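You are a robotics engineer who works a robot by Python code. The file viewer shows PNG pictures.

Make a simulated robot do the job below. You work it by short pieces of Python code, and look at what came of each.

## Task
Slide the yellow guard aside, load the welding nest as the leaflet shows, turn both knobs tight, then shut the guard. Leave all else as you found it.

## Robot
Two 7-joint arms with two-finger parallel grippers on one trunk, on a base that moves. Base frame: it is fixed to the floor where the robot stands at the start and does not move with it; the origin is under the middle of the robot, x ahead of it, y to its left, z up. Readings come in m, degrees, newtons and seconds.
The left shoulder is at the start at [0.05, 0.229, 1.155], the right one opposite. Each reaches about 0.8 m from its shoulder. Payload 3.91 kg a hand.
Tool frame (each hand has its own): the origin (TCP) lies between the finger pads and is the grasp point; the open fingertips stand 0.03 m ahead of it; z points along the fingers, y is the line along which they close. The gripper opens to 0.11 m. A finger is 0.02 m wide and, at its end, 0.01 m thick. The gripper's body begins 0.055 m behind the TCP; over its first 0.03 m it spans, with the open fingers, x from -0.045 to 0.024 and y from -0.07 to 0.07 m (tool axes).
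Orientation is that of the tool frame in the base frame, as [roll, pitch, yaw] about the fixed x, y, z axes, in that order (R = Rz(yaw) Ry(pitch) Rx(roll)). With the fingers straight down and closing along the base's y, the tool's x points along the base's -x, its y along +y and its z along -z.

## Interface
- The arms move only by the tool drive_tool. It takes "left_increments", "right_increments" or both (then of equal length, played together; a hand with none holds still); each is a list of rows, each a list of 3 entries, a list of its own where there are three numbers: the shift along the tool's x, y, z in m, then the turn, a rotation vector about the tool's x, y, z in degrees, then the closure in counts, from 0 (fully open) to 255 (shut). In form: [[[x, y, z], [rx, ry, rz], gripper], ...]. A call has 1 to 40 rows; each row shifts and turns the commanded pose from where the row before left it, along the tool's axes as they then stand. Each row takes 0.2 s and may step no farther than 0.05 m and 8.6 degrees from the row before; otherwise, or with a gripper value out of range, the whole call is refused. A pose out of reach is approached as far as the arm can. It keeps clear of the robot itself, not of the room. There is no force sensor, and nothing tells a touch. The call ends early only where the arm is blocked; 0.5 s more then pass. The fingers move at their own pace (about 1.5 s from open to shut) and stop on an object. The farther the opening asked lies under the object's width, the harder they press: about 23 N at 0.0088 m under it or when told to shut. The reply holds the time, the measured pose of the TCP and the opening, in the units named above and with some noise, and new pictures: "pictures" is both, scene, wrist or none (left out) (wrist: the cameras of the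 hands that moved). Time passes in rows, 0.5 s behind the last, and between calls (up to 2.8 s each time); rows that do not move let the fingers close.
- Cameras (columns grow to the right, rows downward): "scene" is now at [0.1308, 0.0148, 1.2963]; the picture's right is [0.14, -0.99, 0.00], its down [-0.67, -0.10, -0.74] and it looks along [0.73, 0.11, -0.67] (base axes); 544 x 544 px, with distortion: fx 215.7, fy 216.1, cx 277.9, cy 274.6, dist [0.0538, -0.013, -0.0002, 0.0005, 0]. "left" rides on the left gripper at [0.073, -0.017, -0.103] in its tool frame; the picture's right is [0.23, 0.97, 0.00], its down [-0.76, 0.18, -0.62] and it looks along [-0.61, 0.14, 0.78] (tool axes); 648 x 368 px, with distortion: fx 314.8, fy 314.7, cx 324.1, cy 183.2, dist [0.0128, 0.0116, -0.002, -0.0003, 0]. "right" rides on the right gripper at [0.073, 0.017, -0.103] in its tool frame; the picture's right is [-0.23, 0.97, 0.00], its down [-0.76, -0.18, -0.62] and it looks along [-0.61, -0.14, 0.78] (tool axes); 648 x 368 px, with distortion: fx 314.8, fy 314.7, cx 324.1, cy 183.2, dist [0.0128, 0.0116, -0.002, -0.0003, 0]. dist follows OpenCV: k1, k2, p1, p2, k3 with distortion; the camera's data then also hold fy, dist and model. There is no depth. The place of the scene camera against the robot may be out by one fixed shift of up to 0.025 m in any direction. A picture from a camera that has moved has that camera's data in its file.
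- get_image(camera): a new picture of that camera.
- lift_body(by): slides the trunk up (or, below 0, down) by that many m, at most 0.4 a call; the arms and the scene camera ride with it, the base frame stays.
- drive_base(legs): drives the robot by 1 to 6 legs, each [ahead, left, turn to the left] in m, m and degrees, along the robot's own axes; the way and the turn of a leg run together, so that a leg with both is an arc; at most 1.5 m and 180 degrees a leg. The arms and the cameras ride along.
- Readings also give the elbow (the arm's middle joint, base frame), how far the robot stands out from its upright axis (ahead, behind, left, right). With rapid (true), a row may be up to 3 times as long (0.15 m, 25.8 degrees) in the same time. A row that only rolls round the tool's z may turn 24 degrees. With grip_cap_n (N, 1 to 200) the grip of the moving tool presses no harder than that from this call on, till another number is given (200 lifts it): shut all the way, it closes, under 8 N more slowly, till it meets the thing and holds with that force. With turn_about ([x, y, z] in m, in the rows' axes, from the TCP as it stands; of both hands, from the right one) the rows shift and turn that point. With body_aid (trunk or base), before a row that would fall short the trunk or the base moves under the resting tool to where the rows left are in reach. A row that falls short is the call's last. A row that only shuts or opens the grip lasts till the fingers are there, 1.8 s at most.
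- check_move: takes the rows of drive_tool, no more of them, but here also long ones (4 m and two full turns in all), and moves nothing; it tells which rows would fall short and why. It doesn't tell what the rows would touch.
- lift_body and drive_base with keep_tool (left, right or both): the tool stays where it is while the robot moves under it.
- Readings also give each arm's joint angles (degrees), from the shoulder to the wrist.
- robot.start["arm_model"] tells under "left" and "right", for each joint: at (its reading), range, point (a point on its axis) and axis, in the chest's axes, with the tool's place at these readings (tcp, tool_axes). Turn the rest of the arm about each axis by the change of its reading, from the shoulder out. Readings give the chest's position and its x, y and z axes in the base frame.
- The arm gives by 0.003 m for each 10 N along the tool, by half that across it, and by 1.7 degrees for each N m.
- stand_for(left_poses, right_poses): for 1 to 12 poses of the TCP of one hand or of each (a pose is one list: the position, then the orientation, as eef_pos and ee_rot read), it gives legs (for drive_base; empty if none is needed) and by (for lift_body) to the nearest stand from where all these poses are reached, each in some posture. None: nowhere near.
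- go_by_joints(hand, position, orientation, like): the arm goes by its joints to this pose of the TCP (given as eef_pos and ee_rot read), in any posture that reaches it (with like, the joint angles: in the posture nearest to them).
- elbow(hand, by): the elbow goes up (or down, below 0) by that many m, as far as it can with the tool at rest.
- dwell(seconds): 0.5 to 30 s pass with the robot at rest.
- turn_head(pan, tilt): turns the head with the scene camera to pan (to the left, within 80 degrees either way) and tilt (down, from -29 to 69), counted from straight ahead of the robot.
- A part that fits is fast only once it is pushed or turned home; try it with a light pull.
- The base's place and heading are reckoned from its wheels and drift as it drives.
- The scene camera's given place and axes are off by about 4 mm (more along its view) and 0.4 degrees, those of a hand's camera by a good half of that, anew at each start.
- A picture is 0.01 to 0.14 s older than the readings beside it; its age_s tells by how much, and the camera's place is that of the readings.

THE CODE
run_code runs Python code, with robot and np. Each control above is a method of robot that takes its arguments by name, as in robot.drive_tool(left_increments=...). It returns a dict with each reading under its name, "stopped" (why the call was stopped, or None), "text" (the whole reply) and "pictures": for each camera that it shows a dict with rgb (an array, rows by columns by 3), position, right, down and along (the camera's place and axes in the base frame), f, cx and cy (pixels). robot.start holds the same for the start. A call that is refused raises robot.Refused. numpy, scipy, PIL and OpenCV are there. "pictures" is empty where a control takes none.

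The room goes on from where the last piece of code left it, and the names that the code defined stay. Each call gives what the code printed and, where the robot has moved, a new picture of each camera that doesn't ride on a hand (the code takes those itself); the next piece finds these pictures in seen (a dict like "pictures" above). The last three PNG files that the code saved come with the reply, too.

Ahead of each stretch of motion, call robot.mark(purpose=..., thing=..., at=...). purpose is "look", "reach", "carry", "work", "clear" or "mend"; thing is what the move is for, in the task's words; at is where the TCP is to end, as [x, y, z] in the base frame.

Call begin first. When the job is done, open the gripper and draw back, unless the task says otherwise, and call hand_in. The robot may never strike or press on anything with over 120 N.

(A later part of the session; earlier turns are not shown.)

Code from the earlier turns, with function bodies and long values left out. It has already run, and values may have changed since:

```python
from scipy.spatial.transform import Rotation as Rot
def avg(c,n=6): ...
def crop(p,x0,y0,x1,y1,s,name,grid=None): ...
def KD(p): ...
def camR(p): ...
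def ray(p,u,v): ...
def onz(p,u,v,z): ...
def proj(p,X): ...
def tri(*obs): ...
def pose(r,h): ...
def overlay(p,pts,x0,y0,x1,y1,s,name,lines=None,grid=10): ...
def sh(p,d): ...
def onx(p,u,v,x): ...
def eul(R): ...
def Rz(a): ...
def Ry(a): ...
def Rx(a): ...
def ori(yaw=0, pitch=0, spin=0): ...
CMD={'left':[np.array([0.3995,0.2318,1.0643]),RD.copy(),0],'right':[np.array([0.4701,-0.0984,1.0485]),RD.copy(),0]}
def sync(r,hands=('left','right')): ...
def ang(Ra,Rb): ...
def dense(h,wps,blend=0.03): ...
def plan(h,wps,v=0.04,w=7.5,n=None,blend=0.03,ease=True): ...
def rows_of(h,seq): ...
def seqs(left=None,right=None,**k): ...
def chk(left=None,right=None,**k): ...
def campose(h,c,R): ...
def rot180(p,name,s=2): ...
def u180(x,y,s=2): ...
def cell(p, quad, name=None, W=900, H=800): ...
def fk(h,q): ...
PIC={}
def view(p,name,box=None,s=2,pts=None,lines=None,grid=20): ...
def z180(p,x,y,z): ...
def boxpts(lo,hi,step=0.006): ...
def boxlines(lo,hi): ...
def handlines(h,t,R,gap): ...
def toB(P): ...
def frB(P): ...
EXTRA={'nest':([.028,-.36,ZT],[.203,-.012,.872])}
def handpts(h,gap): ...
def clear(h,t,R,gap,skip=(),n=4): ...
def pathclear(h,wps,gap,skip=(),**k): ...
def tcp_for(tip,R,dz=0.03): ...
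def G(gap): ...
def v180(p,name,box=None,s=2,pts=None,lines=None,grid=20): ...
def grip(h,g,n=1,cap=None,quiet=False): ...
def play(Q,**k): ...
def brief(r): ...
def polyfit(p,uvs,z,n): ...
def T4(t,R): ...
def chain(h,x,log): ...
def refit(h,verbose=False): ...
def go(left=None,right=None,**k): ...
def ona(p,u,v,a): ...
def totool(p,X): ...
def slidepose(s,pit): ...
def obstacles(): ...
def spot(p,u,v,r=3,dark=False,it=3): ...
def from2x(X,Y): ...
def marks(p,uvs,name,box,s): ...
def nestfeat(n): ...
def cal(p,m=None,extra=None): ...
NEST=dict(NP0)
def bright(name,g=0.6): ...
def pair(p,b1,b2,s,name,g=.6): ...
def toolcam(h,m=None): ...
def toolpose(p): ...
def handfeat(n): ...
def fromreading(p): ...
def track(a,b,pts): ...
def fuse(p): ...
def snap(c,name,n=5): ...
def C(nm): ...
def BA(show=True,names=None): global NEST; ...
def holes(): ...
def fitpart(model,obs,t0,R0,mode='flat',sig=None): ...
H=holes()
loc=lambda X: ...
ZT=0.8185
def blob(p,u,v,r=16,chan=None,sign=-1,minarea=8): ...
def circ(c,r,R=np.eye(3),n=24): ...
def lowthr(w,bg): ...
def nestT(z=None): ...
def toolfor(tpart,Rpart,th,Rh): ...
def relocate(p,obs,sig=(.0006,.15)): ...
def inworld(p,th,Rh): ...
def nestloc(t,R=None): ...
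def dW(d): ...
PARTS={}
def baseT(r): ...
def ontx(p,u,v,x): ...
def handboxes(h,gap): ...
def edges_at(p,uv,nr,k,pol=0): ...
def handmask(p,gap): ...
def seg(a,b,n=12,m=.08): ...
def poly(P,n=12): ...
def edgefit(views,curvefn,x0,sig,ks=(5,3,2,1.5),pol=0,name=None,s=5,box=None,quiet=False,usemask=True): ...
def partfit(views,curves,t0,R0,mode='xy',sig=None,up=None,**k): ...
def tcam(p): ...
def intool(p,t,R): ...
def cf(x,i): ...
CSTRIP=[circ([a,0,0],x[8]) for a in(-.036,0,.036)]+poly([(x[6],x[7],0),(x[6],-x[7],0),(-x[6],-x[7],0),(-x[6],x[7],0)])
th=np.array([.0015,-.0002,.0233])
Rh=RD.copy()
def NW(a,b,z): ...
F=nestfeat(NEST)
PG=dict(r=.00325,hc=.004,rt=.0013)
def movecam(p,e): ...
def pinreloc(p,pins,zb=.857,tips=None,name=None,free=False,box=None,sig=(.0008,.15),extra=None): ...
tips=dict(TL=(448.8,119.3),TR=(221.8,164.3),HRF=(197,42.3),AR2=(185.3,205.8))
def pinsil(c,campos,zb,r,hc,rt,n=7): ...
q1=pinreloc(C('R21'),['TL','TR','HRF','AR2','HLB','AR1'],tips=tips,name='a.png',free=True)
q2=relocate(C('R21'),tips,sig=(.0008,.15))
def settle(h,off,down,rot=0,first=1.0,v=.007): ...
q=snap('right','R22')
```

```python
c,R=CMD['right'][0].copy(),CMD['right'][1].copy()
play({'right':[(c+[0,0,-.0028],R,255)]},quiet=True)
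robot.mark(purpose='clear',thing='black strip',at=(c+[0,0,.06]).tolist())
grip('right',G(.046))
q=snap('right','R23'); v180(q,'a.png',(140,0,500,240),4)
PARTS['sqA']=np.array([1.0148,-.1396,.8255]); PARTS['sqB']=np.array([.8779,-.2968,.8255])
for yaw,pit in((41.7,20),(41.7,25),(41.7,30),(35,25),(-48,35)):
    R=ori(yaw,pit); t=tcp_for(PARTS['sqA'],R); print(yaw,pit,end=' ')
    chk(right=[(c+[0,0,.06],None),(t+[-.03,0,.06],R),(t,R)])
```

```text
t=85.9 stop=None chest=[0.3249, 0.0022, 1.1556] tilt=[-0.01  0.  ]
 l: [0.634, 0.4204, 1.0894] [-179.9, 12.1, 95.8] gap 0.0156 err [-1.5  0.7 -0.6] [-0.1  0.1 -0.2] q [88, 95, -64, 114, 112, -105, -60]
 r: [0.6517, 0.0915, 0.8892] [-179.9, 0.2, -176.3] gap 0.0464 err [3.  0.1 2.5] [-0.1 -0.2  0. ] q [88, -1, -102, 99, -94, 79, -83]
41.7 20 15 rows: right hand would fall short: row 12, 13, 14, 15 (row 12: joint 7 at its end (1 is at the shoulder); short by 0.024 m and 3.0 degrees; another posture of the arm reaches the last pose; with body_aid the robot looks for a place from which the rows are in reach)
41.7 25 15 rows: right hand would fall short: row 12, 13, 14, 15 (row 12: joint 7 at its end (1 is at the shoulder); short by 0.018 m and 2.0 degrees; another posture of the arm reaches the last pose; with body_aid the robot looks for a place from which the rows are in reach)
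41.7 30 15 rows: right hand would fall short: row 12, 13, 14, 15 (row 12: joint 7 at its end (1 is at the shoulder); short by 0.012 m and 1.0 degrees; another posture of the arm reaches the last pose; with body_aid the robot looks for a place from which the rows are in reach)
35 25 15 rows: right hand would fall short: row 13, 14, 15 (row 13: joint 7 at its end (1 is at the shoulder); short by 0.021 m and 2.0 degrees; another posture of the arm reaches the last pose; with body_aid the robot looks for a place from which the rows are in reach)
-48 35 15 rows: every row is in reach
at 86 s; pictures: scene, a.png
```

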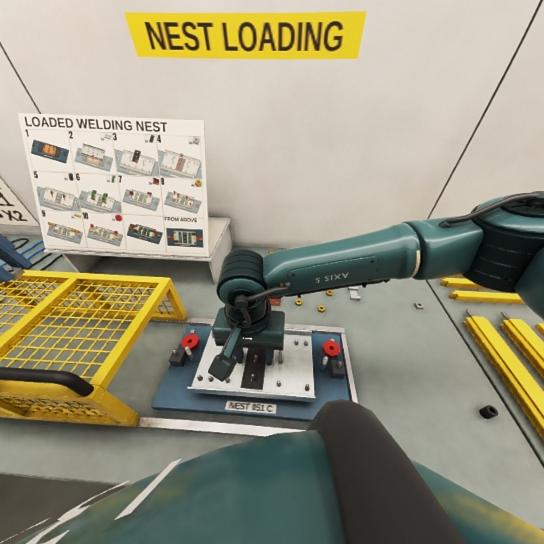

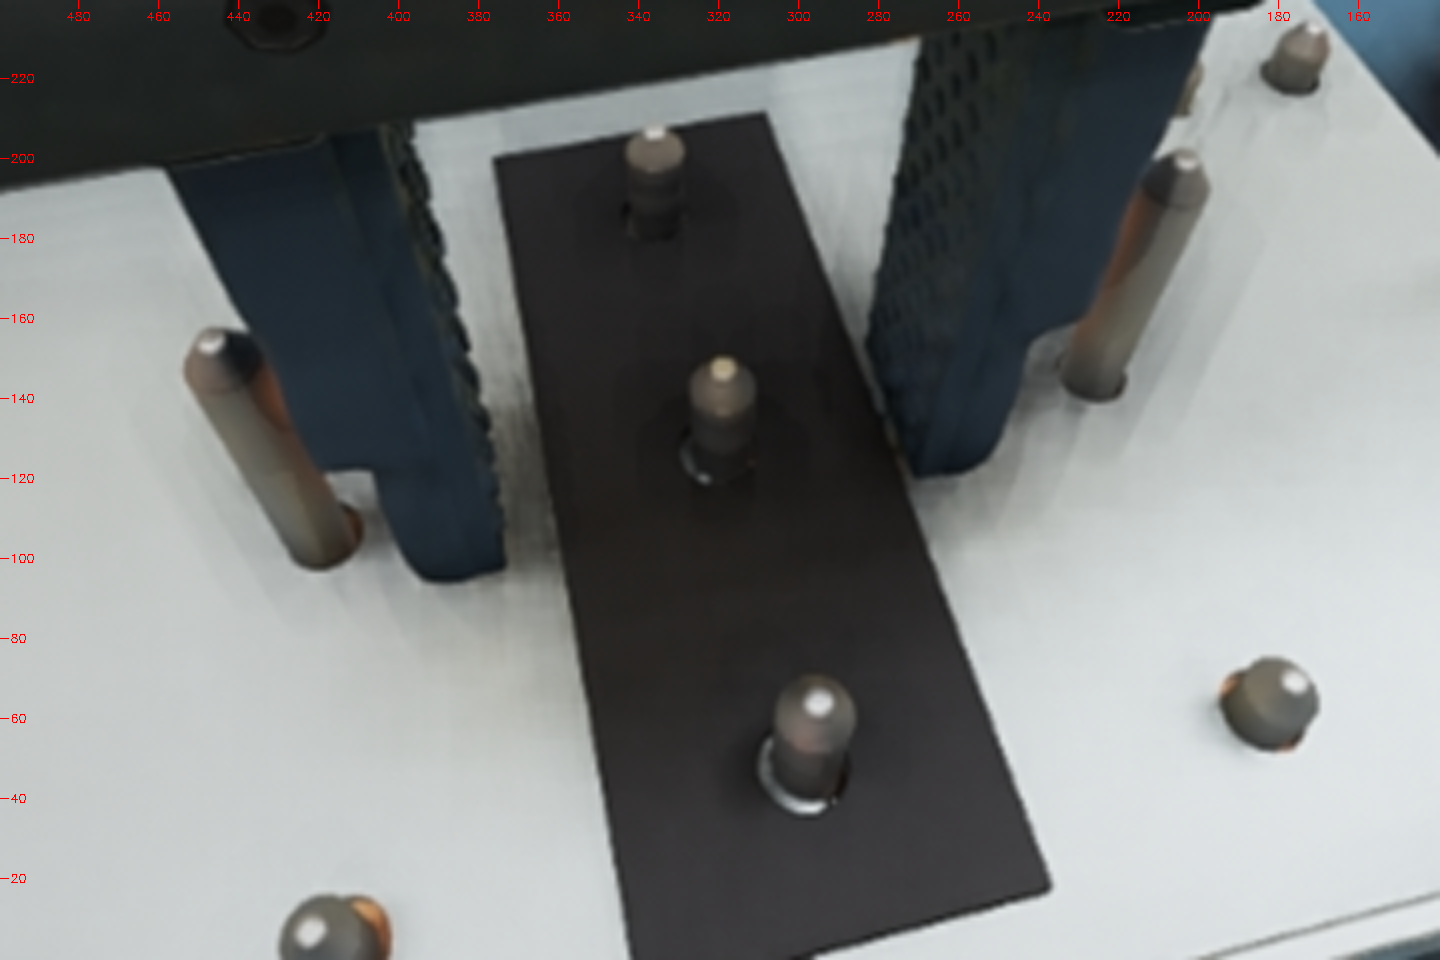

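```python
q=pinreloc(C('R23'),['TL','TR','HRF','AR2','HLF'])
t,R=partfit([q],CSTRIP[:3]+CSTRIP[3:],NW(0,0,.8585),nestT()[1],'flat'); print('strip',nestloc(t,R))
CSQ=poly([(.008,.008,0),(.008,-.008,0),(-.008,-.008,0),(-.008,.008,0)],8)+[circ([0,0,0],.0044)]
th,Rh=intool(C('L17'),np.array([.4955,.3315,.8255]),Rz(13.5))
t17,R17=toolpose(PIC['L17']); print(t17)
c_,hd,af=polyfit(C('L17'),[(339.7,147),(311.5,143),(313.5,116.5),(347.3,123)],.8255,4); print(c_,hd,af)
th,Rh=intool(C('L17'),c_,Rz(hd))
thL,RhL=partfit([tcam(PIC['L20'])],CSQ,th,Rh,'full',up=1,sig=[.002,.002,.0005,.02,.02,.05],name='a.png',usemask=False)
```

```text
edgefit n=89 med 0.11 px, within .6: 88%
cam shift [-1.14 -0.06 -0.63] [-0.14 -0.03  0.  ]
edgefit n=108 med 0.16 px, within .6: 88%
part [0.6494 0.0893 0.86  ] [0.0, 0.0, 3.92]
strip (array([-0.99,  0.75,  6.83]), array([0.  , 0.  , 0.09]))
[0.49269106 0.33593299 0.8539886 ]
[0.4945 0.3324 0.8255] 17.4 0.0157
edgefit n=57 med 0.24 px, within .6: 96%
part [0.0022 0.0008 0.0288] [-168.34, 0.65, 89.23]
at 86 s; pictures: a.png
```

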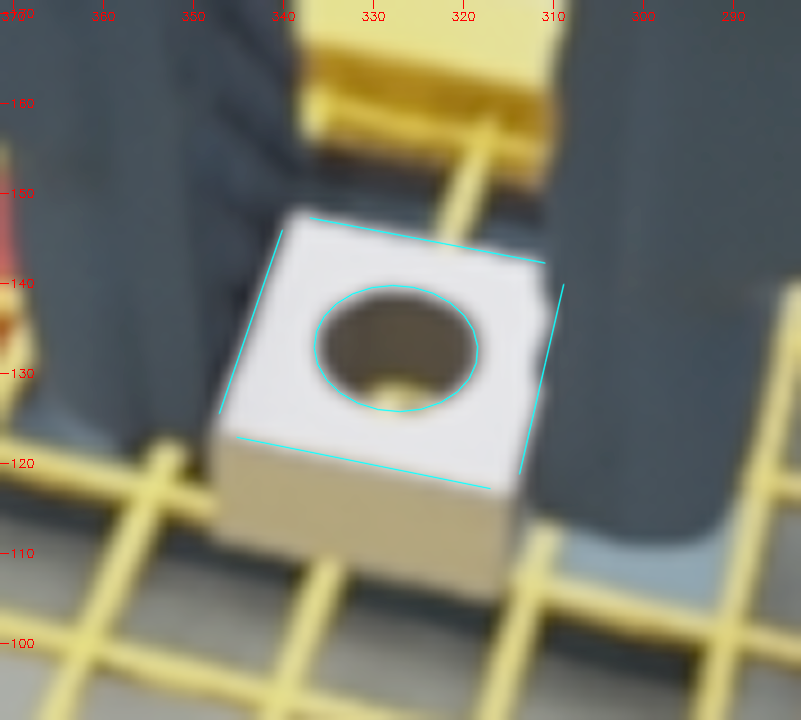

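```python
def smallgrasp(c,yaw,pit,clr=.001,back=.002,zt=None):
    """TCP pose with the fingertips' low corner clr above the bench, just short of c"""
    R=ori(yaw,pit); f=np.array([np.cos(np.radians(yaw)),np.sin(np.radians(yaw)),0]); sp,cp=np.sin(np.radians(pit)),np.cos(np.radians(pit))
    ahead=(.01*cp-back)*min(1,abs(pit)/30)*np.sign(pit)
    tip=np.r_[c[:2],(ZT if zt is None else zt)+clr+.01*abs(sp)]+f*ahead
    return tcp_for(tip,R),R
def level(Rh,yaw):
    """tool orientation that holds the part level, the hand heading near yaw"""
    best=None
    for k in range(4):
        R=Rz(NEST['yaw']+90*k)@Rh.T; hy=np.degrees(np.arctan2(-R[0,1],R[1,1])); d=abs((hy-yaw+180)%360-180)
        if best is None or d<best[0]: best=(d,R)
    return best[1]
EXTRA['nest']=([.028,-.36,ZT],[.208,-.012,.858])
RL=level(RhL,-86); tL=NW(0,0,.8875)-RL@thL; print(tL,eul(RL))
tA,RA=smallgrasp(PARTS['sqA'],-48.3,35); preA=tA-RA[:,2]*.035
c=CMD['right'][0]
WR=[(c+[0,0,.06],None),([.80,0.0,.965],ori(-25,18),G(.034)),(preA+[-.02,0.01,.03],RA,G(.03)),(preA,RA)]
WL=[([.635,.33,1.08],RL),([.645,.17,1.02],RL),(tL+[0,0.003,.04],RL),(tL,RL)]
print(pathclear('left',WL,.016),pathclear('right',WR+[(tA,RA)],.03,skip=('nest',)))
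chk(left=WL,right=WR,v=.03)
```

```text
[0.64968831 0.09229695 0.9161222 ] [-179.51, 11.67, 93.05]
[(26.6, 20, 'tip1', 'nest'), (26.8, 20, 'tip-1', 'nest'), (52.8, 20, 'fin1', 'nest'), (53.0, 20, 'fin-1', 'nest'), (57.5, 8, 'tip1', 'guard')] [(1.0, 27, 'tip-1', 'table'), (1.0, 27, 'tip1', 'table'), (22.5, 27, 'fin-1', 'table'), (22.5, 27, 'fin1', 'table'), (48.3, 27, 'rail', 'wall')]
18 rows: every row is in reach
at 86 s; pictures: scene
```

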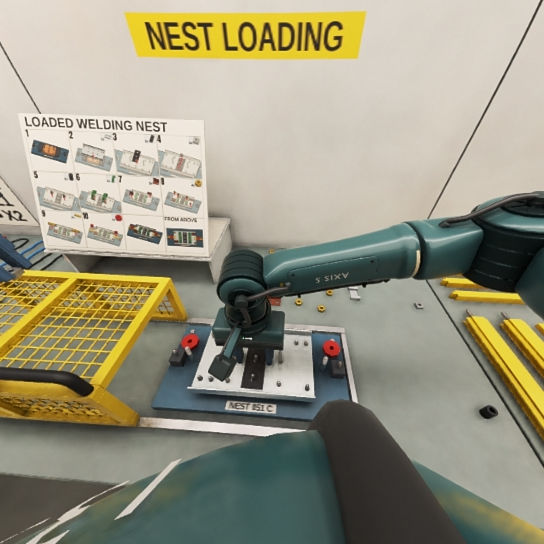

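```python
robot.mark(purpose='carry',thing='square nut',at=(tL-[0,0,.02]).tolist())
go(left=WL,right=WR,v=.03)
p=snap('left','L21'); q=snap('right','R24')
p1=pinreloc(p,{'CF':.861,'CB':.861,'TR':.858,'HRF':.857,'HRB':.857,'HLF':.857,'HLB':.857,'TL':.858},name='a.png',box=(150,0,500,240))
print(nestloc(*inworld(p1,thL,RhL)))
v180(q,'b.png',(230,40,420,180),7,pts=[PARTS['sqA']],grid=10)
```

```text
t=90.0 stop=None chest=[0.3251, 0.0021, 1.1561] tilt=[ 0.   -0.01]
 l: [0.6491, 0.0935, 0.9159] [-179.6, 11.7, 92.7] gap 0.0156 err [-0.6  1.2 -0.2] [-0.  -0.1 -0.3] q [73, 43, -84, 130, 78, -82, -2]
 r: [0.9966, -0.1177, 0.8777] [179.9, 34.9, 131.8] gap 0.0314 err [ 2.5 -1.3 -0.8] [0.1 0.  0.2] q [84, -2, -112, 37, -112, 73, -83]
edgefit n=130 med 0.16 px, within .6: 92%
cam shift [0.   0.09 0.2 ] [ 0.01 -0.09 -0.3 ]
(array([-1.41,  1.46, 34.44]), array([-0.07,  0.19, -0.16]))
at 90 s; pictures: scene, a.png, b.png
```

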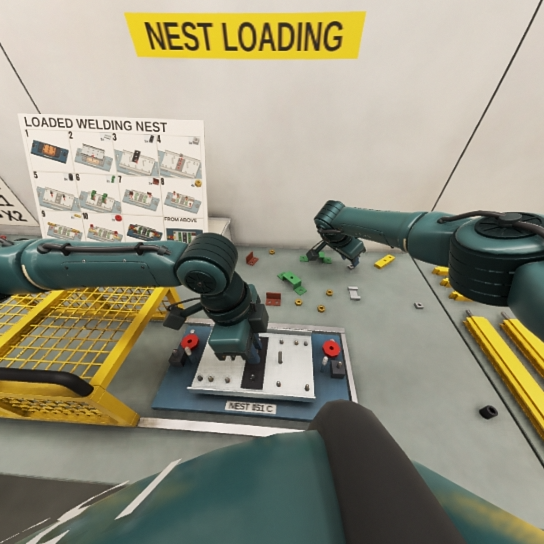

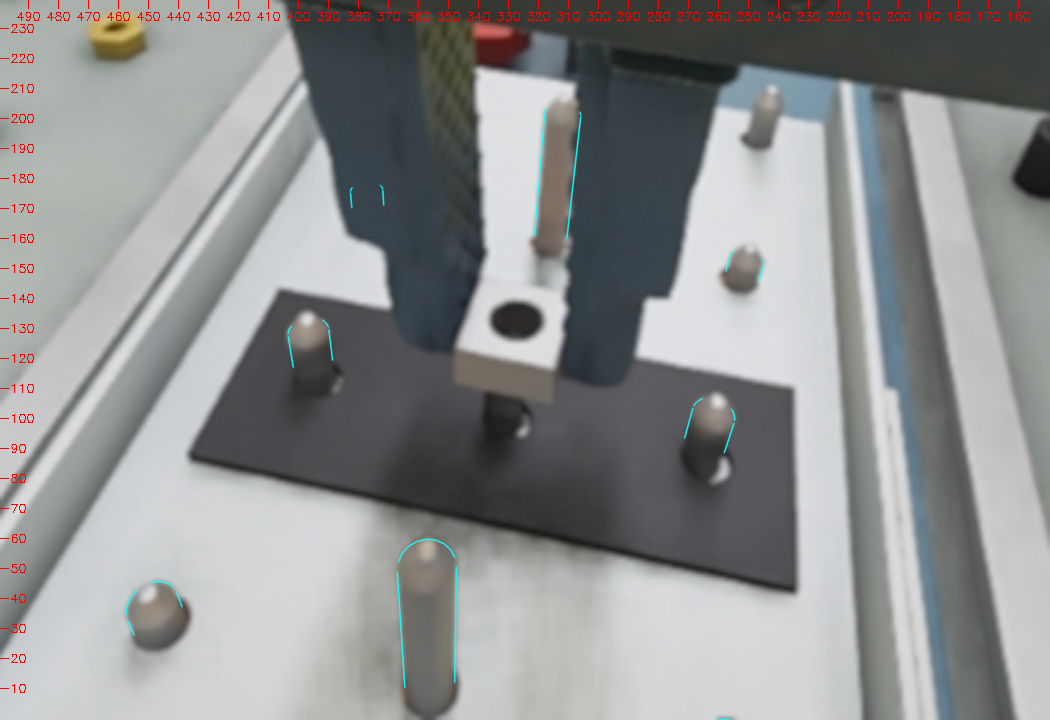

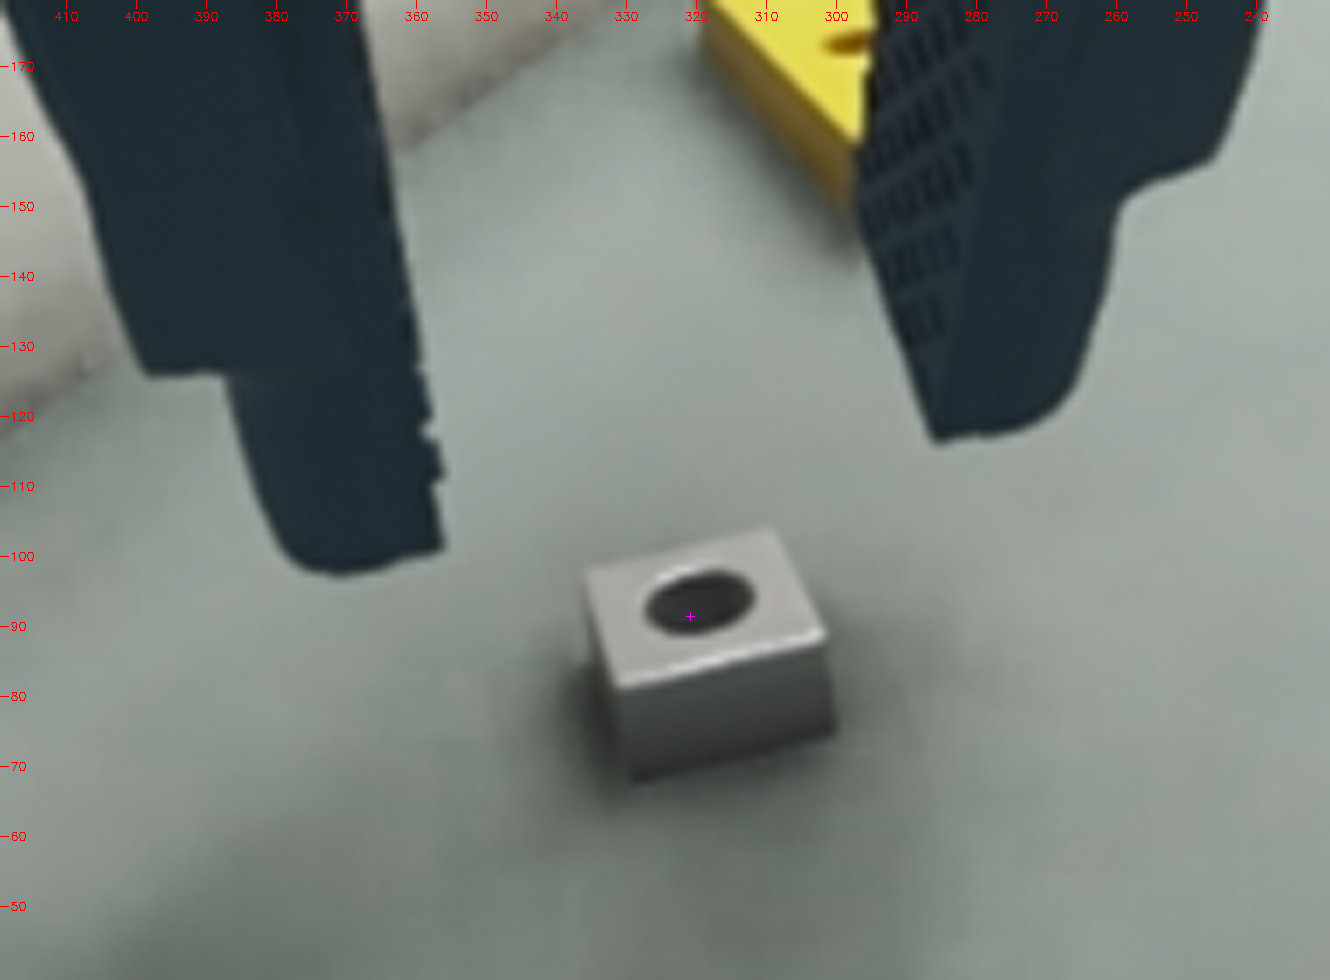

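```python
def height(p,top,bot,zb):
    b=onz(p,*bot,zb); o,d=ray(p,*top); s=(b[:2]-o[:2])@d[:2]/(d[:2]@d[:2]); return (o+d*s-b).round(4),b.round(4)
print(height(q,(331.3,81.3),(329.3,67.7),ZT),height(q,(301.3,88.7),(300,74.7),ZT))
print(tri((q,319.6,93.4),(C('R18'),339.5,178.7)),tri((q,319.6,93.4),(C('S16'),351.3,266.2)))
t,R=partfit([p1],CSTRIP,NW(0,0,.859),nestT()[1],'full',name='a.png'); print('strip',nestloc(t,R))
```

```text
(array([-0.0001, -0.0001,  0.0081]), array([ 1.0145, -0.1288,  0.8185])) (array([-0.0002, -0.0001,  0.0084]), array([ 1.003 , -0.1392,  0.8185]))
(array([ 1.0137, -0.1394,  0.827 ]), [0.0001, 0.0001]) (array([ 1.0137, -0.1406,  0.8242]), [0.002, 0.002])
edgefit n=108 med 0.23 px, within .6: 79%
part [0.6498 0.0887 0.859 ] [-0.66, 0.52, 3.96]
strip (array([-0.61,  0.16,  5.84]), array([-0.66,  0.52,  0.13]))
at 90 s; pictures: a.png
```

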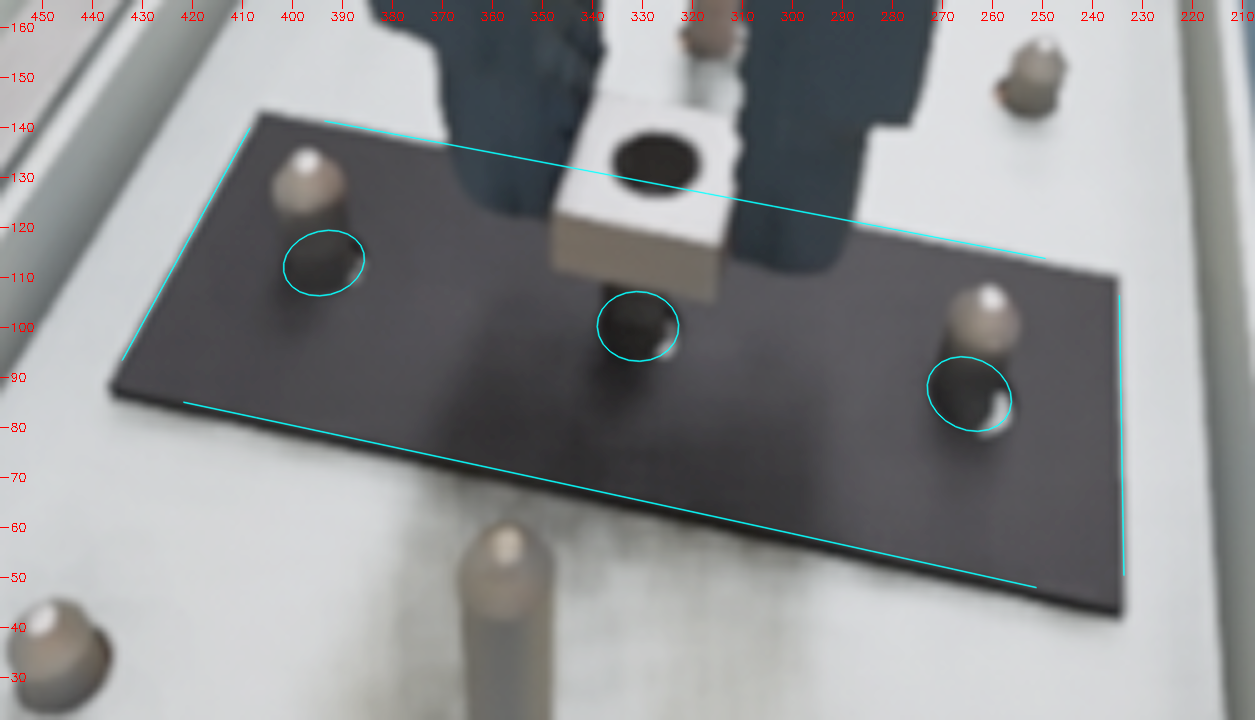

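```python
def handpose(p):
    tc=toolcam(p['cam']); R=camR(p)@camR(tc).T; return np.array(p['position'])-R@tc['position'],R
def rel(p,t,R):
    """command that brings the hand from its pose in picture p to t,R"""
    h=p['cam']; t0,R0=handpose(p); c,Rc=p['cmd'][h]; return c+(t-t0),R@R0.T@Rc
def settleseq(h,off,down,rot=0,first=1.0,v=.007,n=None):
    c,R=CMD[h][0].copy(),CMD[h][1].copy(); c1=c-dW([off[0],off[1],0]); R1=Rz(-rot)@R
    n=(n-2) if n else int(np.ceil((down-first)/1000/v))
    return [(c1+[0,0,-first/1000],R1,CMD[h][2])]+[(c1+[0,0,-z/1000],R1,CMD[h][2]) for z in first+(down-first)*(np.arange(1,n+2)/(n+1))**1.15]
c_,hd,af=polyfit(q,[(336.3,98.3),(309,104),(301.3,88.7),(331.3,81.3)],.8268,4); print(c_,hd,af)
tA,RA=rel(q,*smallgrasp(c_,hd-90,35,clr=.0012))
sl=settleseq('left',(-1.4,2.2),20.5,n=5); sr=plan('right',[(tA,RA)],v=.012,n=5,ease=False)
play({'left':sl,'right':sr})
p=snap('left','L22'); q=snap('right','R25')
v180(p,'a.png',(240,40,420,180),7,grid=10); v180(q,'b.png',(230,60,420,200),7,grid=10)
```

```text
[ 1.0139 -0.1398  0.8268] 42.3 0.0157
t=91.3 stop=None chest=[0.3253, 0.0021, 1.1561] tilt=[0.01 0.  ]
 l: [0.6504, 0.091, 0.8959] [-179.9, 11.7, 92.6] gap 0.0156 err [-0.8  0.8  0.3] [-0.  -0.4 -0.4] q [71, 42, -86, 129, 74, -80, -2]
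 r: [1.0075, -0.132, 0.8504] [-179.7, 35.2, 132.0] gap 0.0314 err [ 3.4 -1.7 -1. ] [-0.1  0.1 -0.3] q [80, -5, -113, 26, -112, 69, -88]
at 91 s; pictures: scene, a.png, b.png
```

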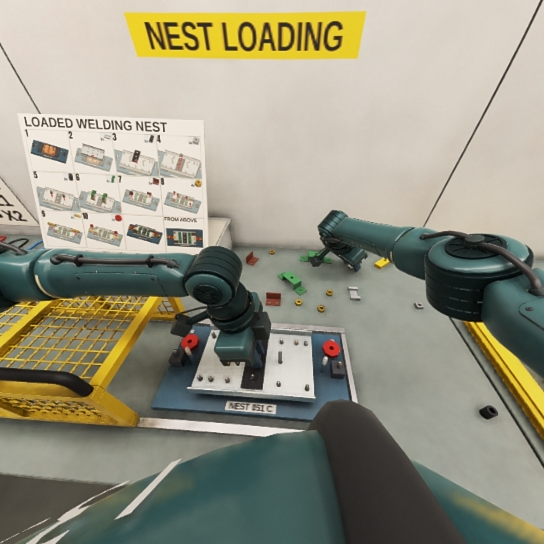

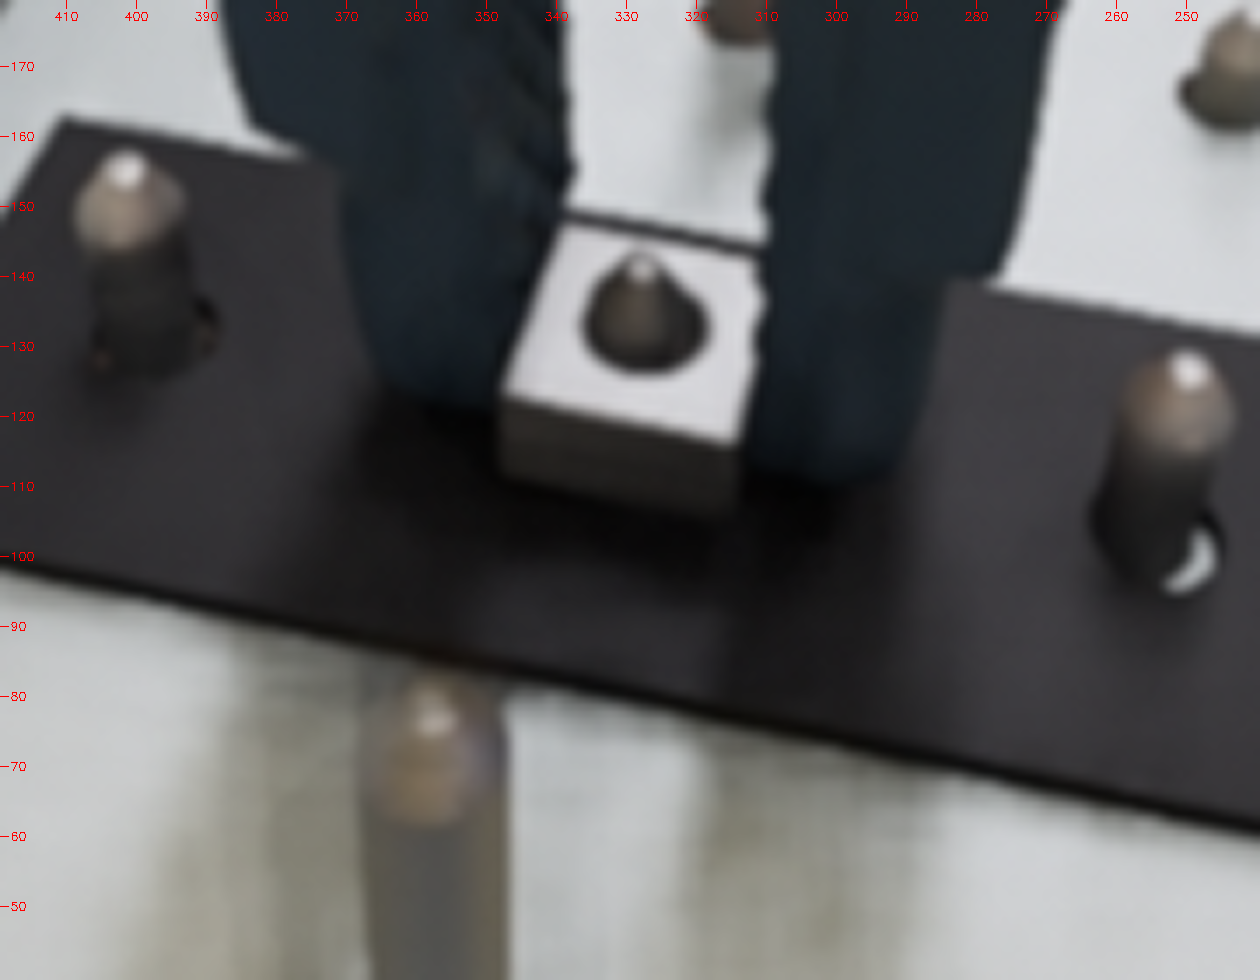

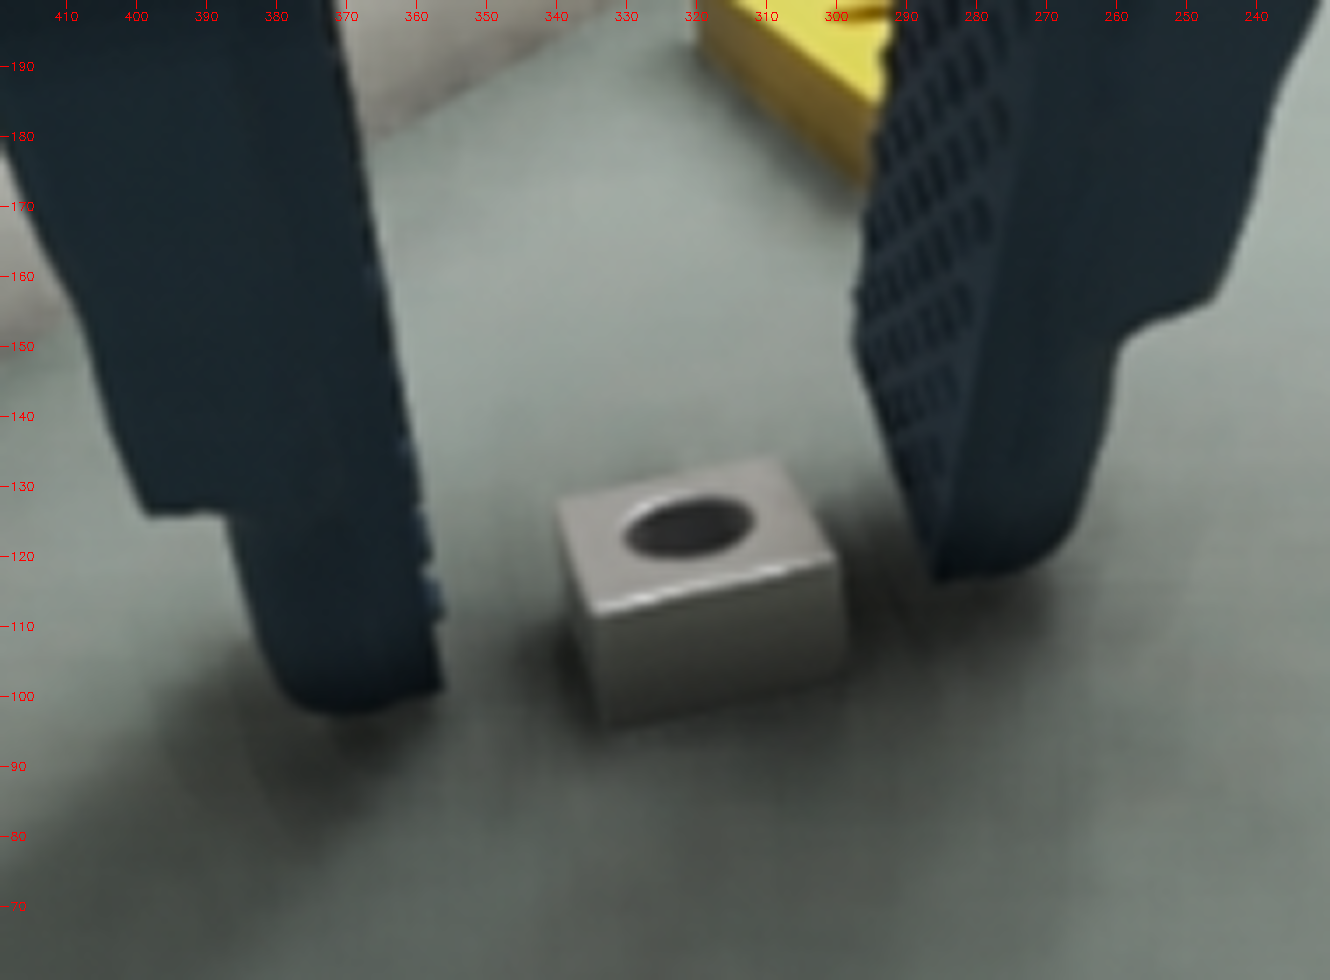

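```python
robot.mark(purpose='clear',thing='square nut',at=(CMD['left'][0]+[0,0,.06]).tolist())
play({'left':[(CMD['left'][0],CMD['left'][1],G(.024))]*3,'right':[(CMD['right'][0],CMD['right'][1],255)]*3})
p=snap('left','L23'); q=snap('right','R26')
pair(p,(280,80,380,170),(280,80,290,90),7,'a.png',.8); v180(q,'b.png',(270,80,380,160),9,grid=10)
```

```text
t=92.7 stop=None chest=[0.3251, 0.0021, 1.1561] tilt=[0. 0.]
 l: [0.6487, 0.0902, 0.8963] [-179.3, 11.7, 92.8] gap 0.0244 err [-2.5  0.   0.7] [-0.   0.2 -0.3] q [71, 42, -86, 128, 75, -80, -2]
 r: [1.0073, -0.1317, 0.8508] [-179.8, 35.1, 132.4] gap 0.0151 err [ 3.2 -1.4 -0.6] [0.1 0.1 0.1] q [80, -5, -113, 27, -112, 69, -88]
at 93 s; pictures: scene, a.png, b.png
```

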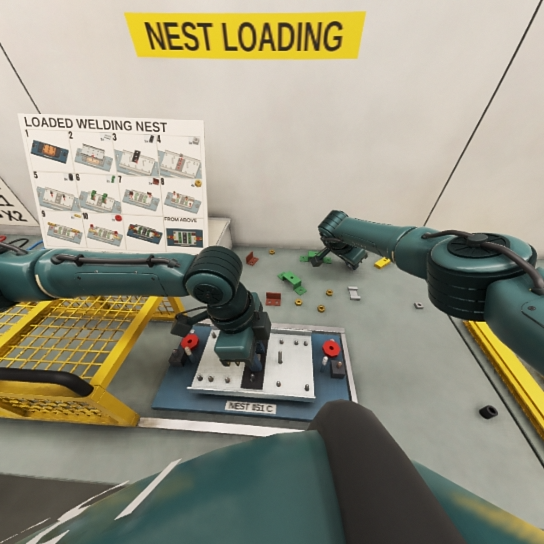

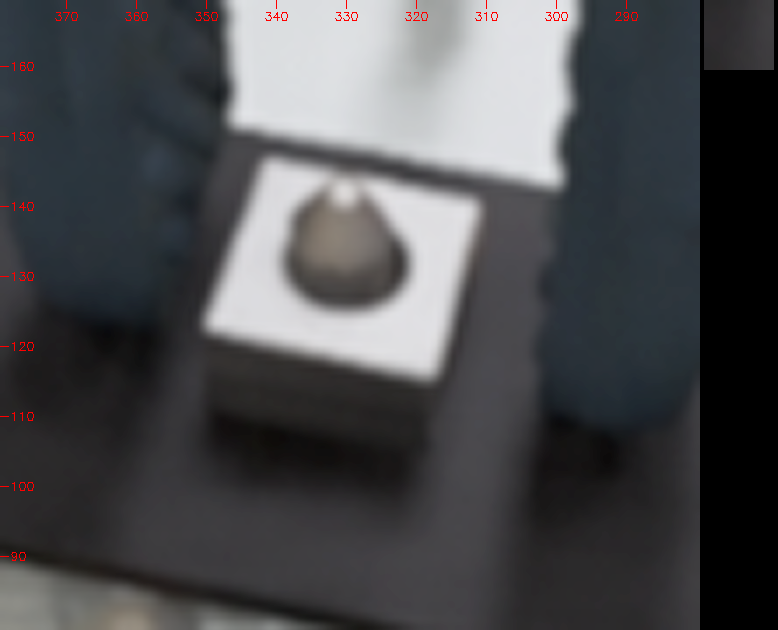

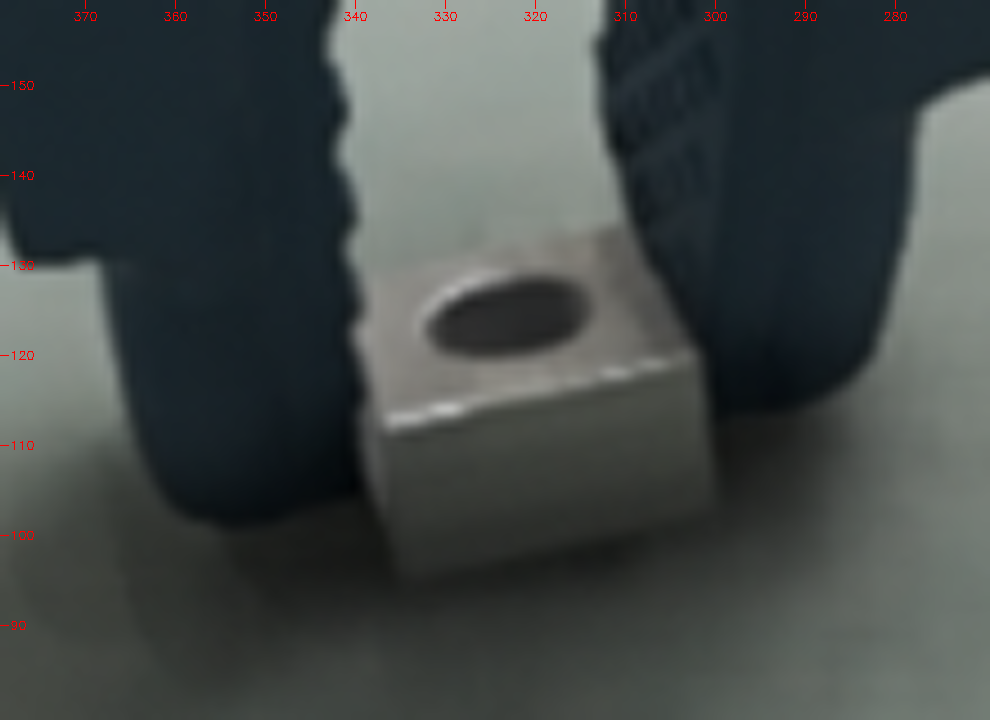

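```python
def meanpose(*ps):
    P=[handpose(p) for p in ps]; return np.mean([a for a,b in P],0),Rot.from_matrix([b for a,b in P]).mean().as_matrix()
t_,R_=meanpose(C('R25'),C('R26'))
th=(np.array([1.0138,-.1396,.8267])-t_)@R_; Rh=R_.T@Rz(42.3); th[1]=0; print(th)
thR,RhR=fitpart({'c':np.zeros(3)},[(tcam(PIC['R26']),{'c':(323.3,124.5)})],th,Rh,'full',sig=[.0006]*3+[.001]*3)
RR=level(RhR,4); tR=NW(.036,0,.8885)-RR@thR; print(tR,eul(RR))
cl=CMD['left'][0]; cr,Rr_=CMD['right'][0],CMD['right'][1]
RLw=ori(-60,10); pLw=np.array([.72,.30,1.05])
WL=[(cl+[0,0.003,.055],None),([.68,.2,1.03],ori(-75,10),G(.05)),(pLw,RLw,G(.07))]
WR=[(cr-Rr_[:,2]*.04+[0,0,.02],Rr_),([.84,-.04,.96],ori(-20,35)),(tR+[0.005,-.01,.045],RR),(tR+[0,0,.02],RR),(tR,RR)]
print(pathclear('left',WL,None)[:2],pathclear('right',WR,.016,skip=('table',))[:2])
chk(left=WL,right=WR,v=.035)
```

```text
[0.00562771 0.         0.02542005]
fit [ 0.0043 -0.0001  0.0249] [-144.84, 0.24, 89.89] rms px 0.14 max 0.20
[0.67553974 0.09048863 0.91136372] [-179.84, 35.16, -176.3]
[(15.4, 0, 'tip1', 'nest'), (15.7, 0, 'tip-1', 'nest')] [(23.0, 24, 'tip1', 'nest'), (23.1, 24, 'tip-1', 'nest')]
15 rows: every row is in reach
at 93 s; pictures: scene
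```

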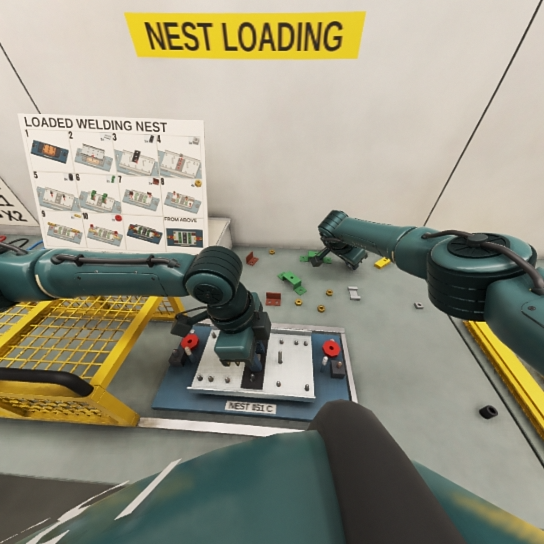

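```python
robot.mark(purpose='carry',thing='square nut',at=(tR-[0,0,.02]).tolist())
go(left=WL,right=WR,v=.035)
q=snap('right','R27'); s=snap('scene','S17')
ALLP={k:.857 for k in 'TL TR HRF HRB HLF HLB AR1 AR2 AL1 AL2 NL NR'.split()}; ALLP.update(CF=.861)
q1=pinreloc(q,ALLP,name='a.png',box=(80,0,560,240))
print(nestloc(*inworld(q1,thR,RhR)))
tw,Rw=inworld(q1,thR,RhR); view(s,'b.png',(220,300,310,390),10,lines=[c@Rw.T+tw for c in CSQ],pts=[F[k] for k in H],grid=10)
```

```text
t=96.6 stop=None chest=[0.3251, 0.0021, 1.156] tilt=[0. 0.]
 l: [0.7178, 0.3014, 1.051] [-179.9, 10.2, 119.8] gap 0.0695 err [-2.2  1.4  1. ] [-0.2 -0.  -0.2] q [84, 72, -67, 117, 99, -96, -14]
 r: [0.6776, 0.0891, 0.9132] [179.9, 35.2, -176.5] gap 0.0151 err [ 2.1 -1.4  1.8] [ 0.2 -0.  -0. ] q [98, -7, -112, 112, -123, 84, -57]
edgefit n=151 med 0.10 px, within .6: 92%
cam shift [-1.79 -0.3   0.22] [ 0.02 -0.03 -0.02]
(array([36.79, -1.66, 37.69]), array([ 0.13, -0.11, 89.91]))
at 97 s; pictures: scene, a.png, b.png
```

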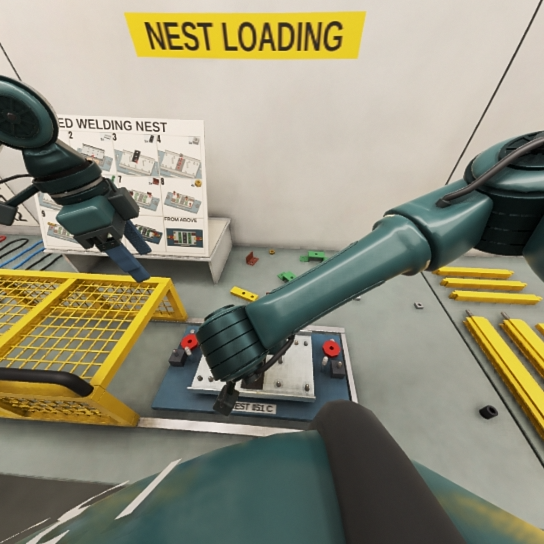

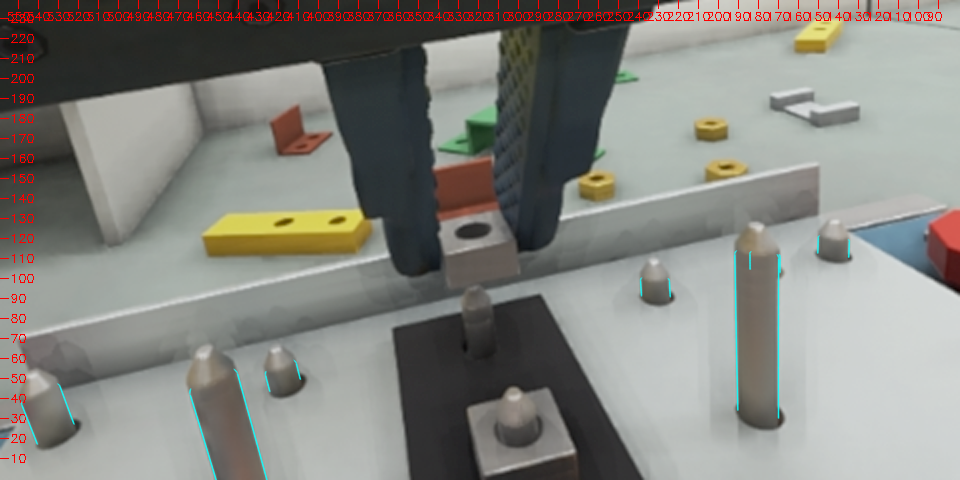

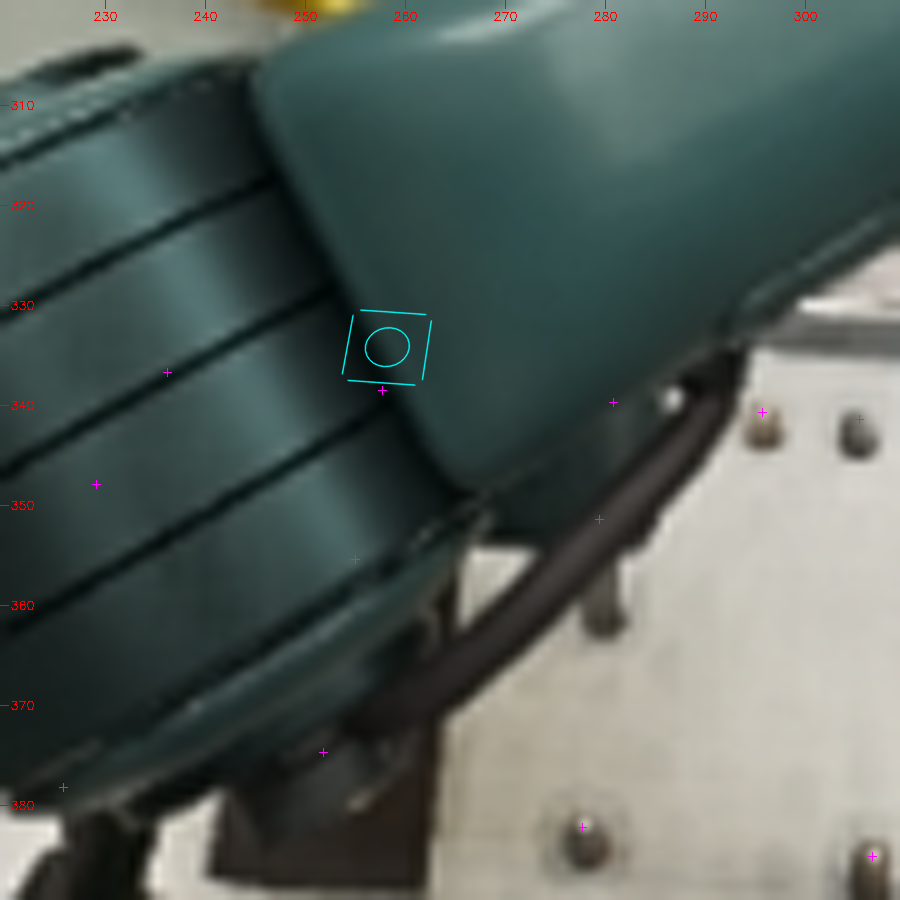

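```python
def pinsil(c,campos,zb,r,hc,rt,n=6):
    c=np.array(c); d=campos[:2]-c[:2]; D=np.linalg.norm(d); e=np.r_[d/D,0]; s=np.array([-e[1],e[0],0]); zs=c[2]-hc
    out=[]; k=np.arccos(min(1,r/D)); tanel=(campos[2]-zs)/D; sl=(r-rt)/hc*tanel; b=np.arccos(-min(sl,1))
    for sg in(1,-1):
        u=e*np.cos(k)+sg*s*np.sin(k)
        if c[2]-zb>.009: out.append(np.array([np.r_[c[:2],z]+u*r for z in np.linspace(zb+.002,zs,n)]))
        if sl>.45: out.append(np.array([np.r_[c[:2],zs]+r*(e*np.cos(a)+sg*s*np.sin(a)) for a in np.linspace(k,b,6)[1:]]))
        if sl<.8:
            u=e*np.cos(b)+sg*s*np.sin(b); out.append(np.array([np.r_[c[:2],zs+hc*f]+u*(r+(rt-r)*f) for f in(.1,.3,.5,.7)]))
    return out
q1=pinreloc(q,dict(ALLP,C0=.867,CB=.861),name='a.png',box=(120,0,500,160))
print(nestloc(*inworld(q1,thR,RhR)))
tw,Rw=inworld(q1,thR,RhR)
p=snap('left','L24'); v180(p,'b.png',lines=[c@Rw.T+tw for c in CSQ],pts=[F[k] for k in H])
```

```text
edgefit n=164 med 0.10 px, within .6: 96%
cam shift [-1.84 -0.42 -1.74] [ 0.01 -0.   -0.02]
(array([36.77, -1.7 , 35.76]), array([ 0.13, -0.13, 89.94]))
at 97 s; pictures: a.png, b.png
```

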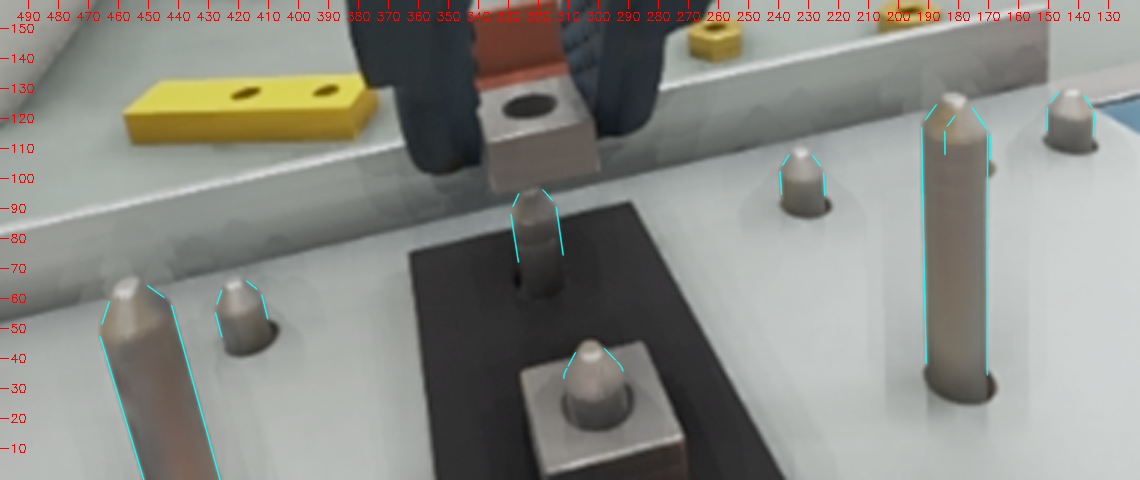

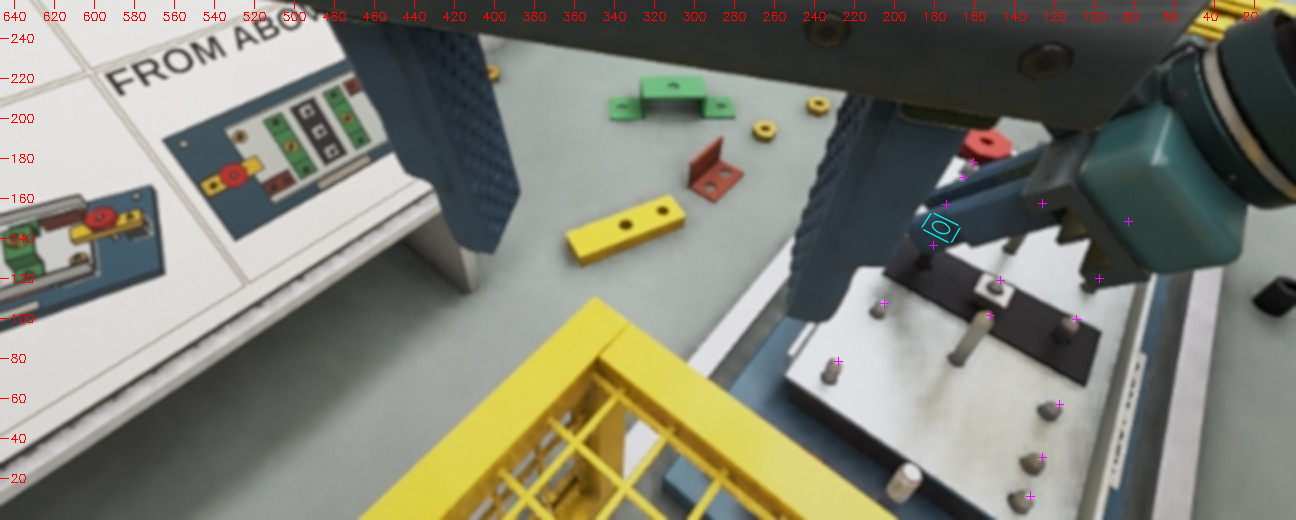

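```python
play({'right':settleseq('right',(0.8,-1.7),20.5,n=5)})
q=snap('right','R28'); v180(q,'a.png',(240,40,420,180),7,grid=10)
```

```text
t=97.8 stop=None chest=[0.325, 0.002, 1.156] tilt=[-0.01 -0.01]
 l: [0.7175, 0.3012, 1.0512] [-179.9, 10.2, 119.8] gap 0.0695 err [-2.5  1.2  1.2] [-0.2 -0.  -0.2] q [84, 72, -67, 117, 99, -96, -14]
 r: [0.6765, 0.0911, 0.893] [179.9, 35.3, -176.5] gap 0.0151 err [ 1.9 -1.   2.1] [ 0.2 -0.1 -0. ] q [96, -8, -114, 110, -125, 83, -55]
at 98 s; pictures: scene, a.png
```

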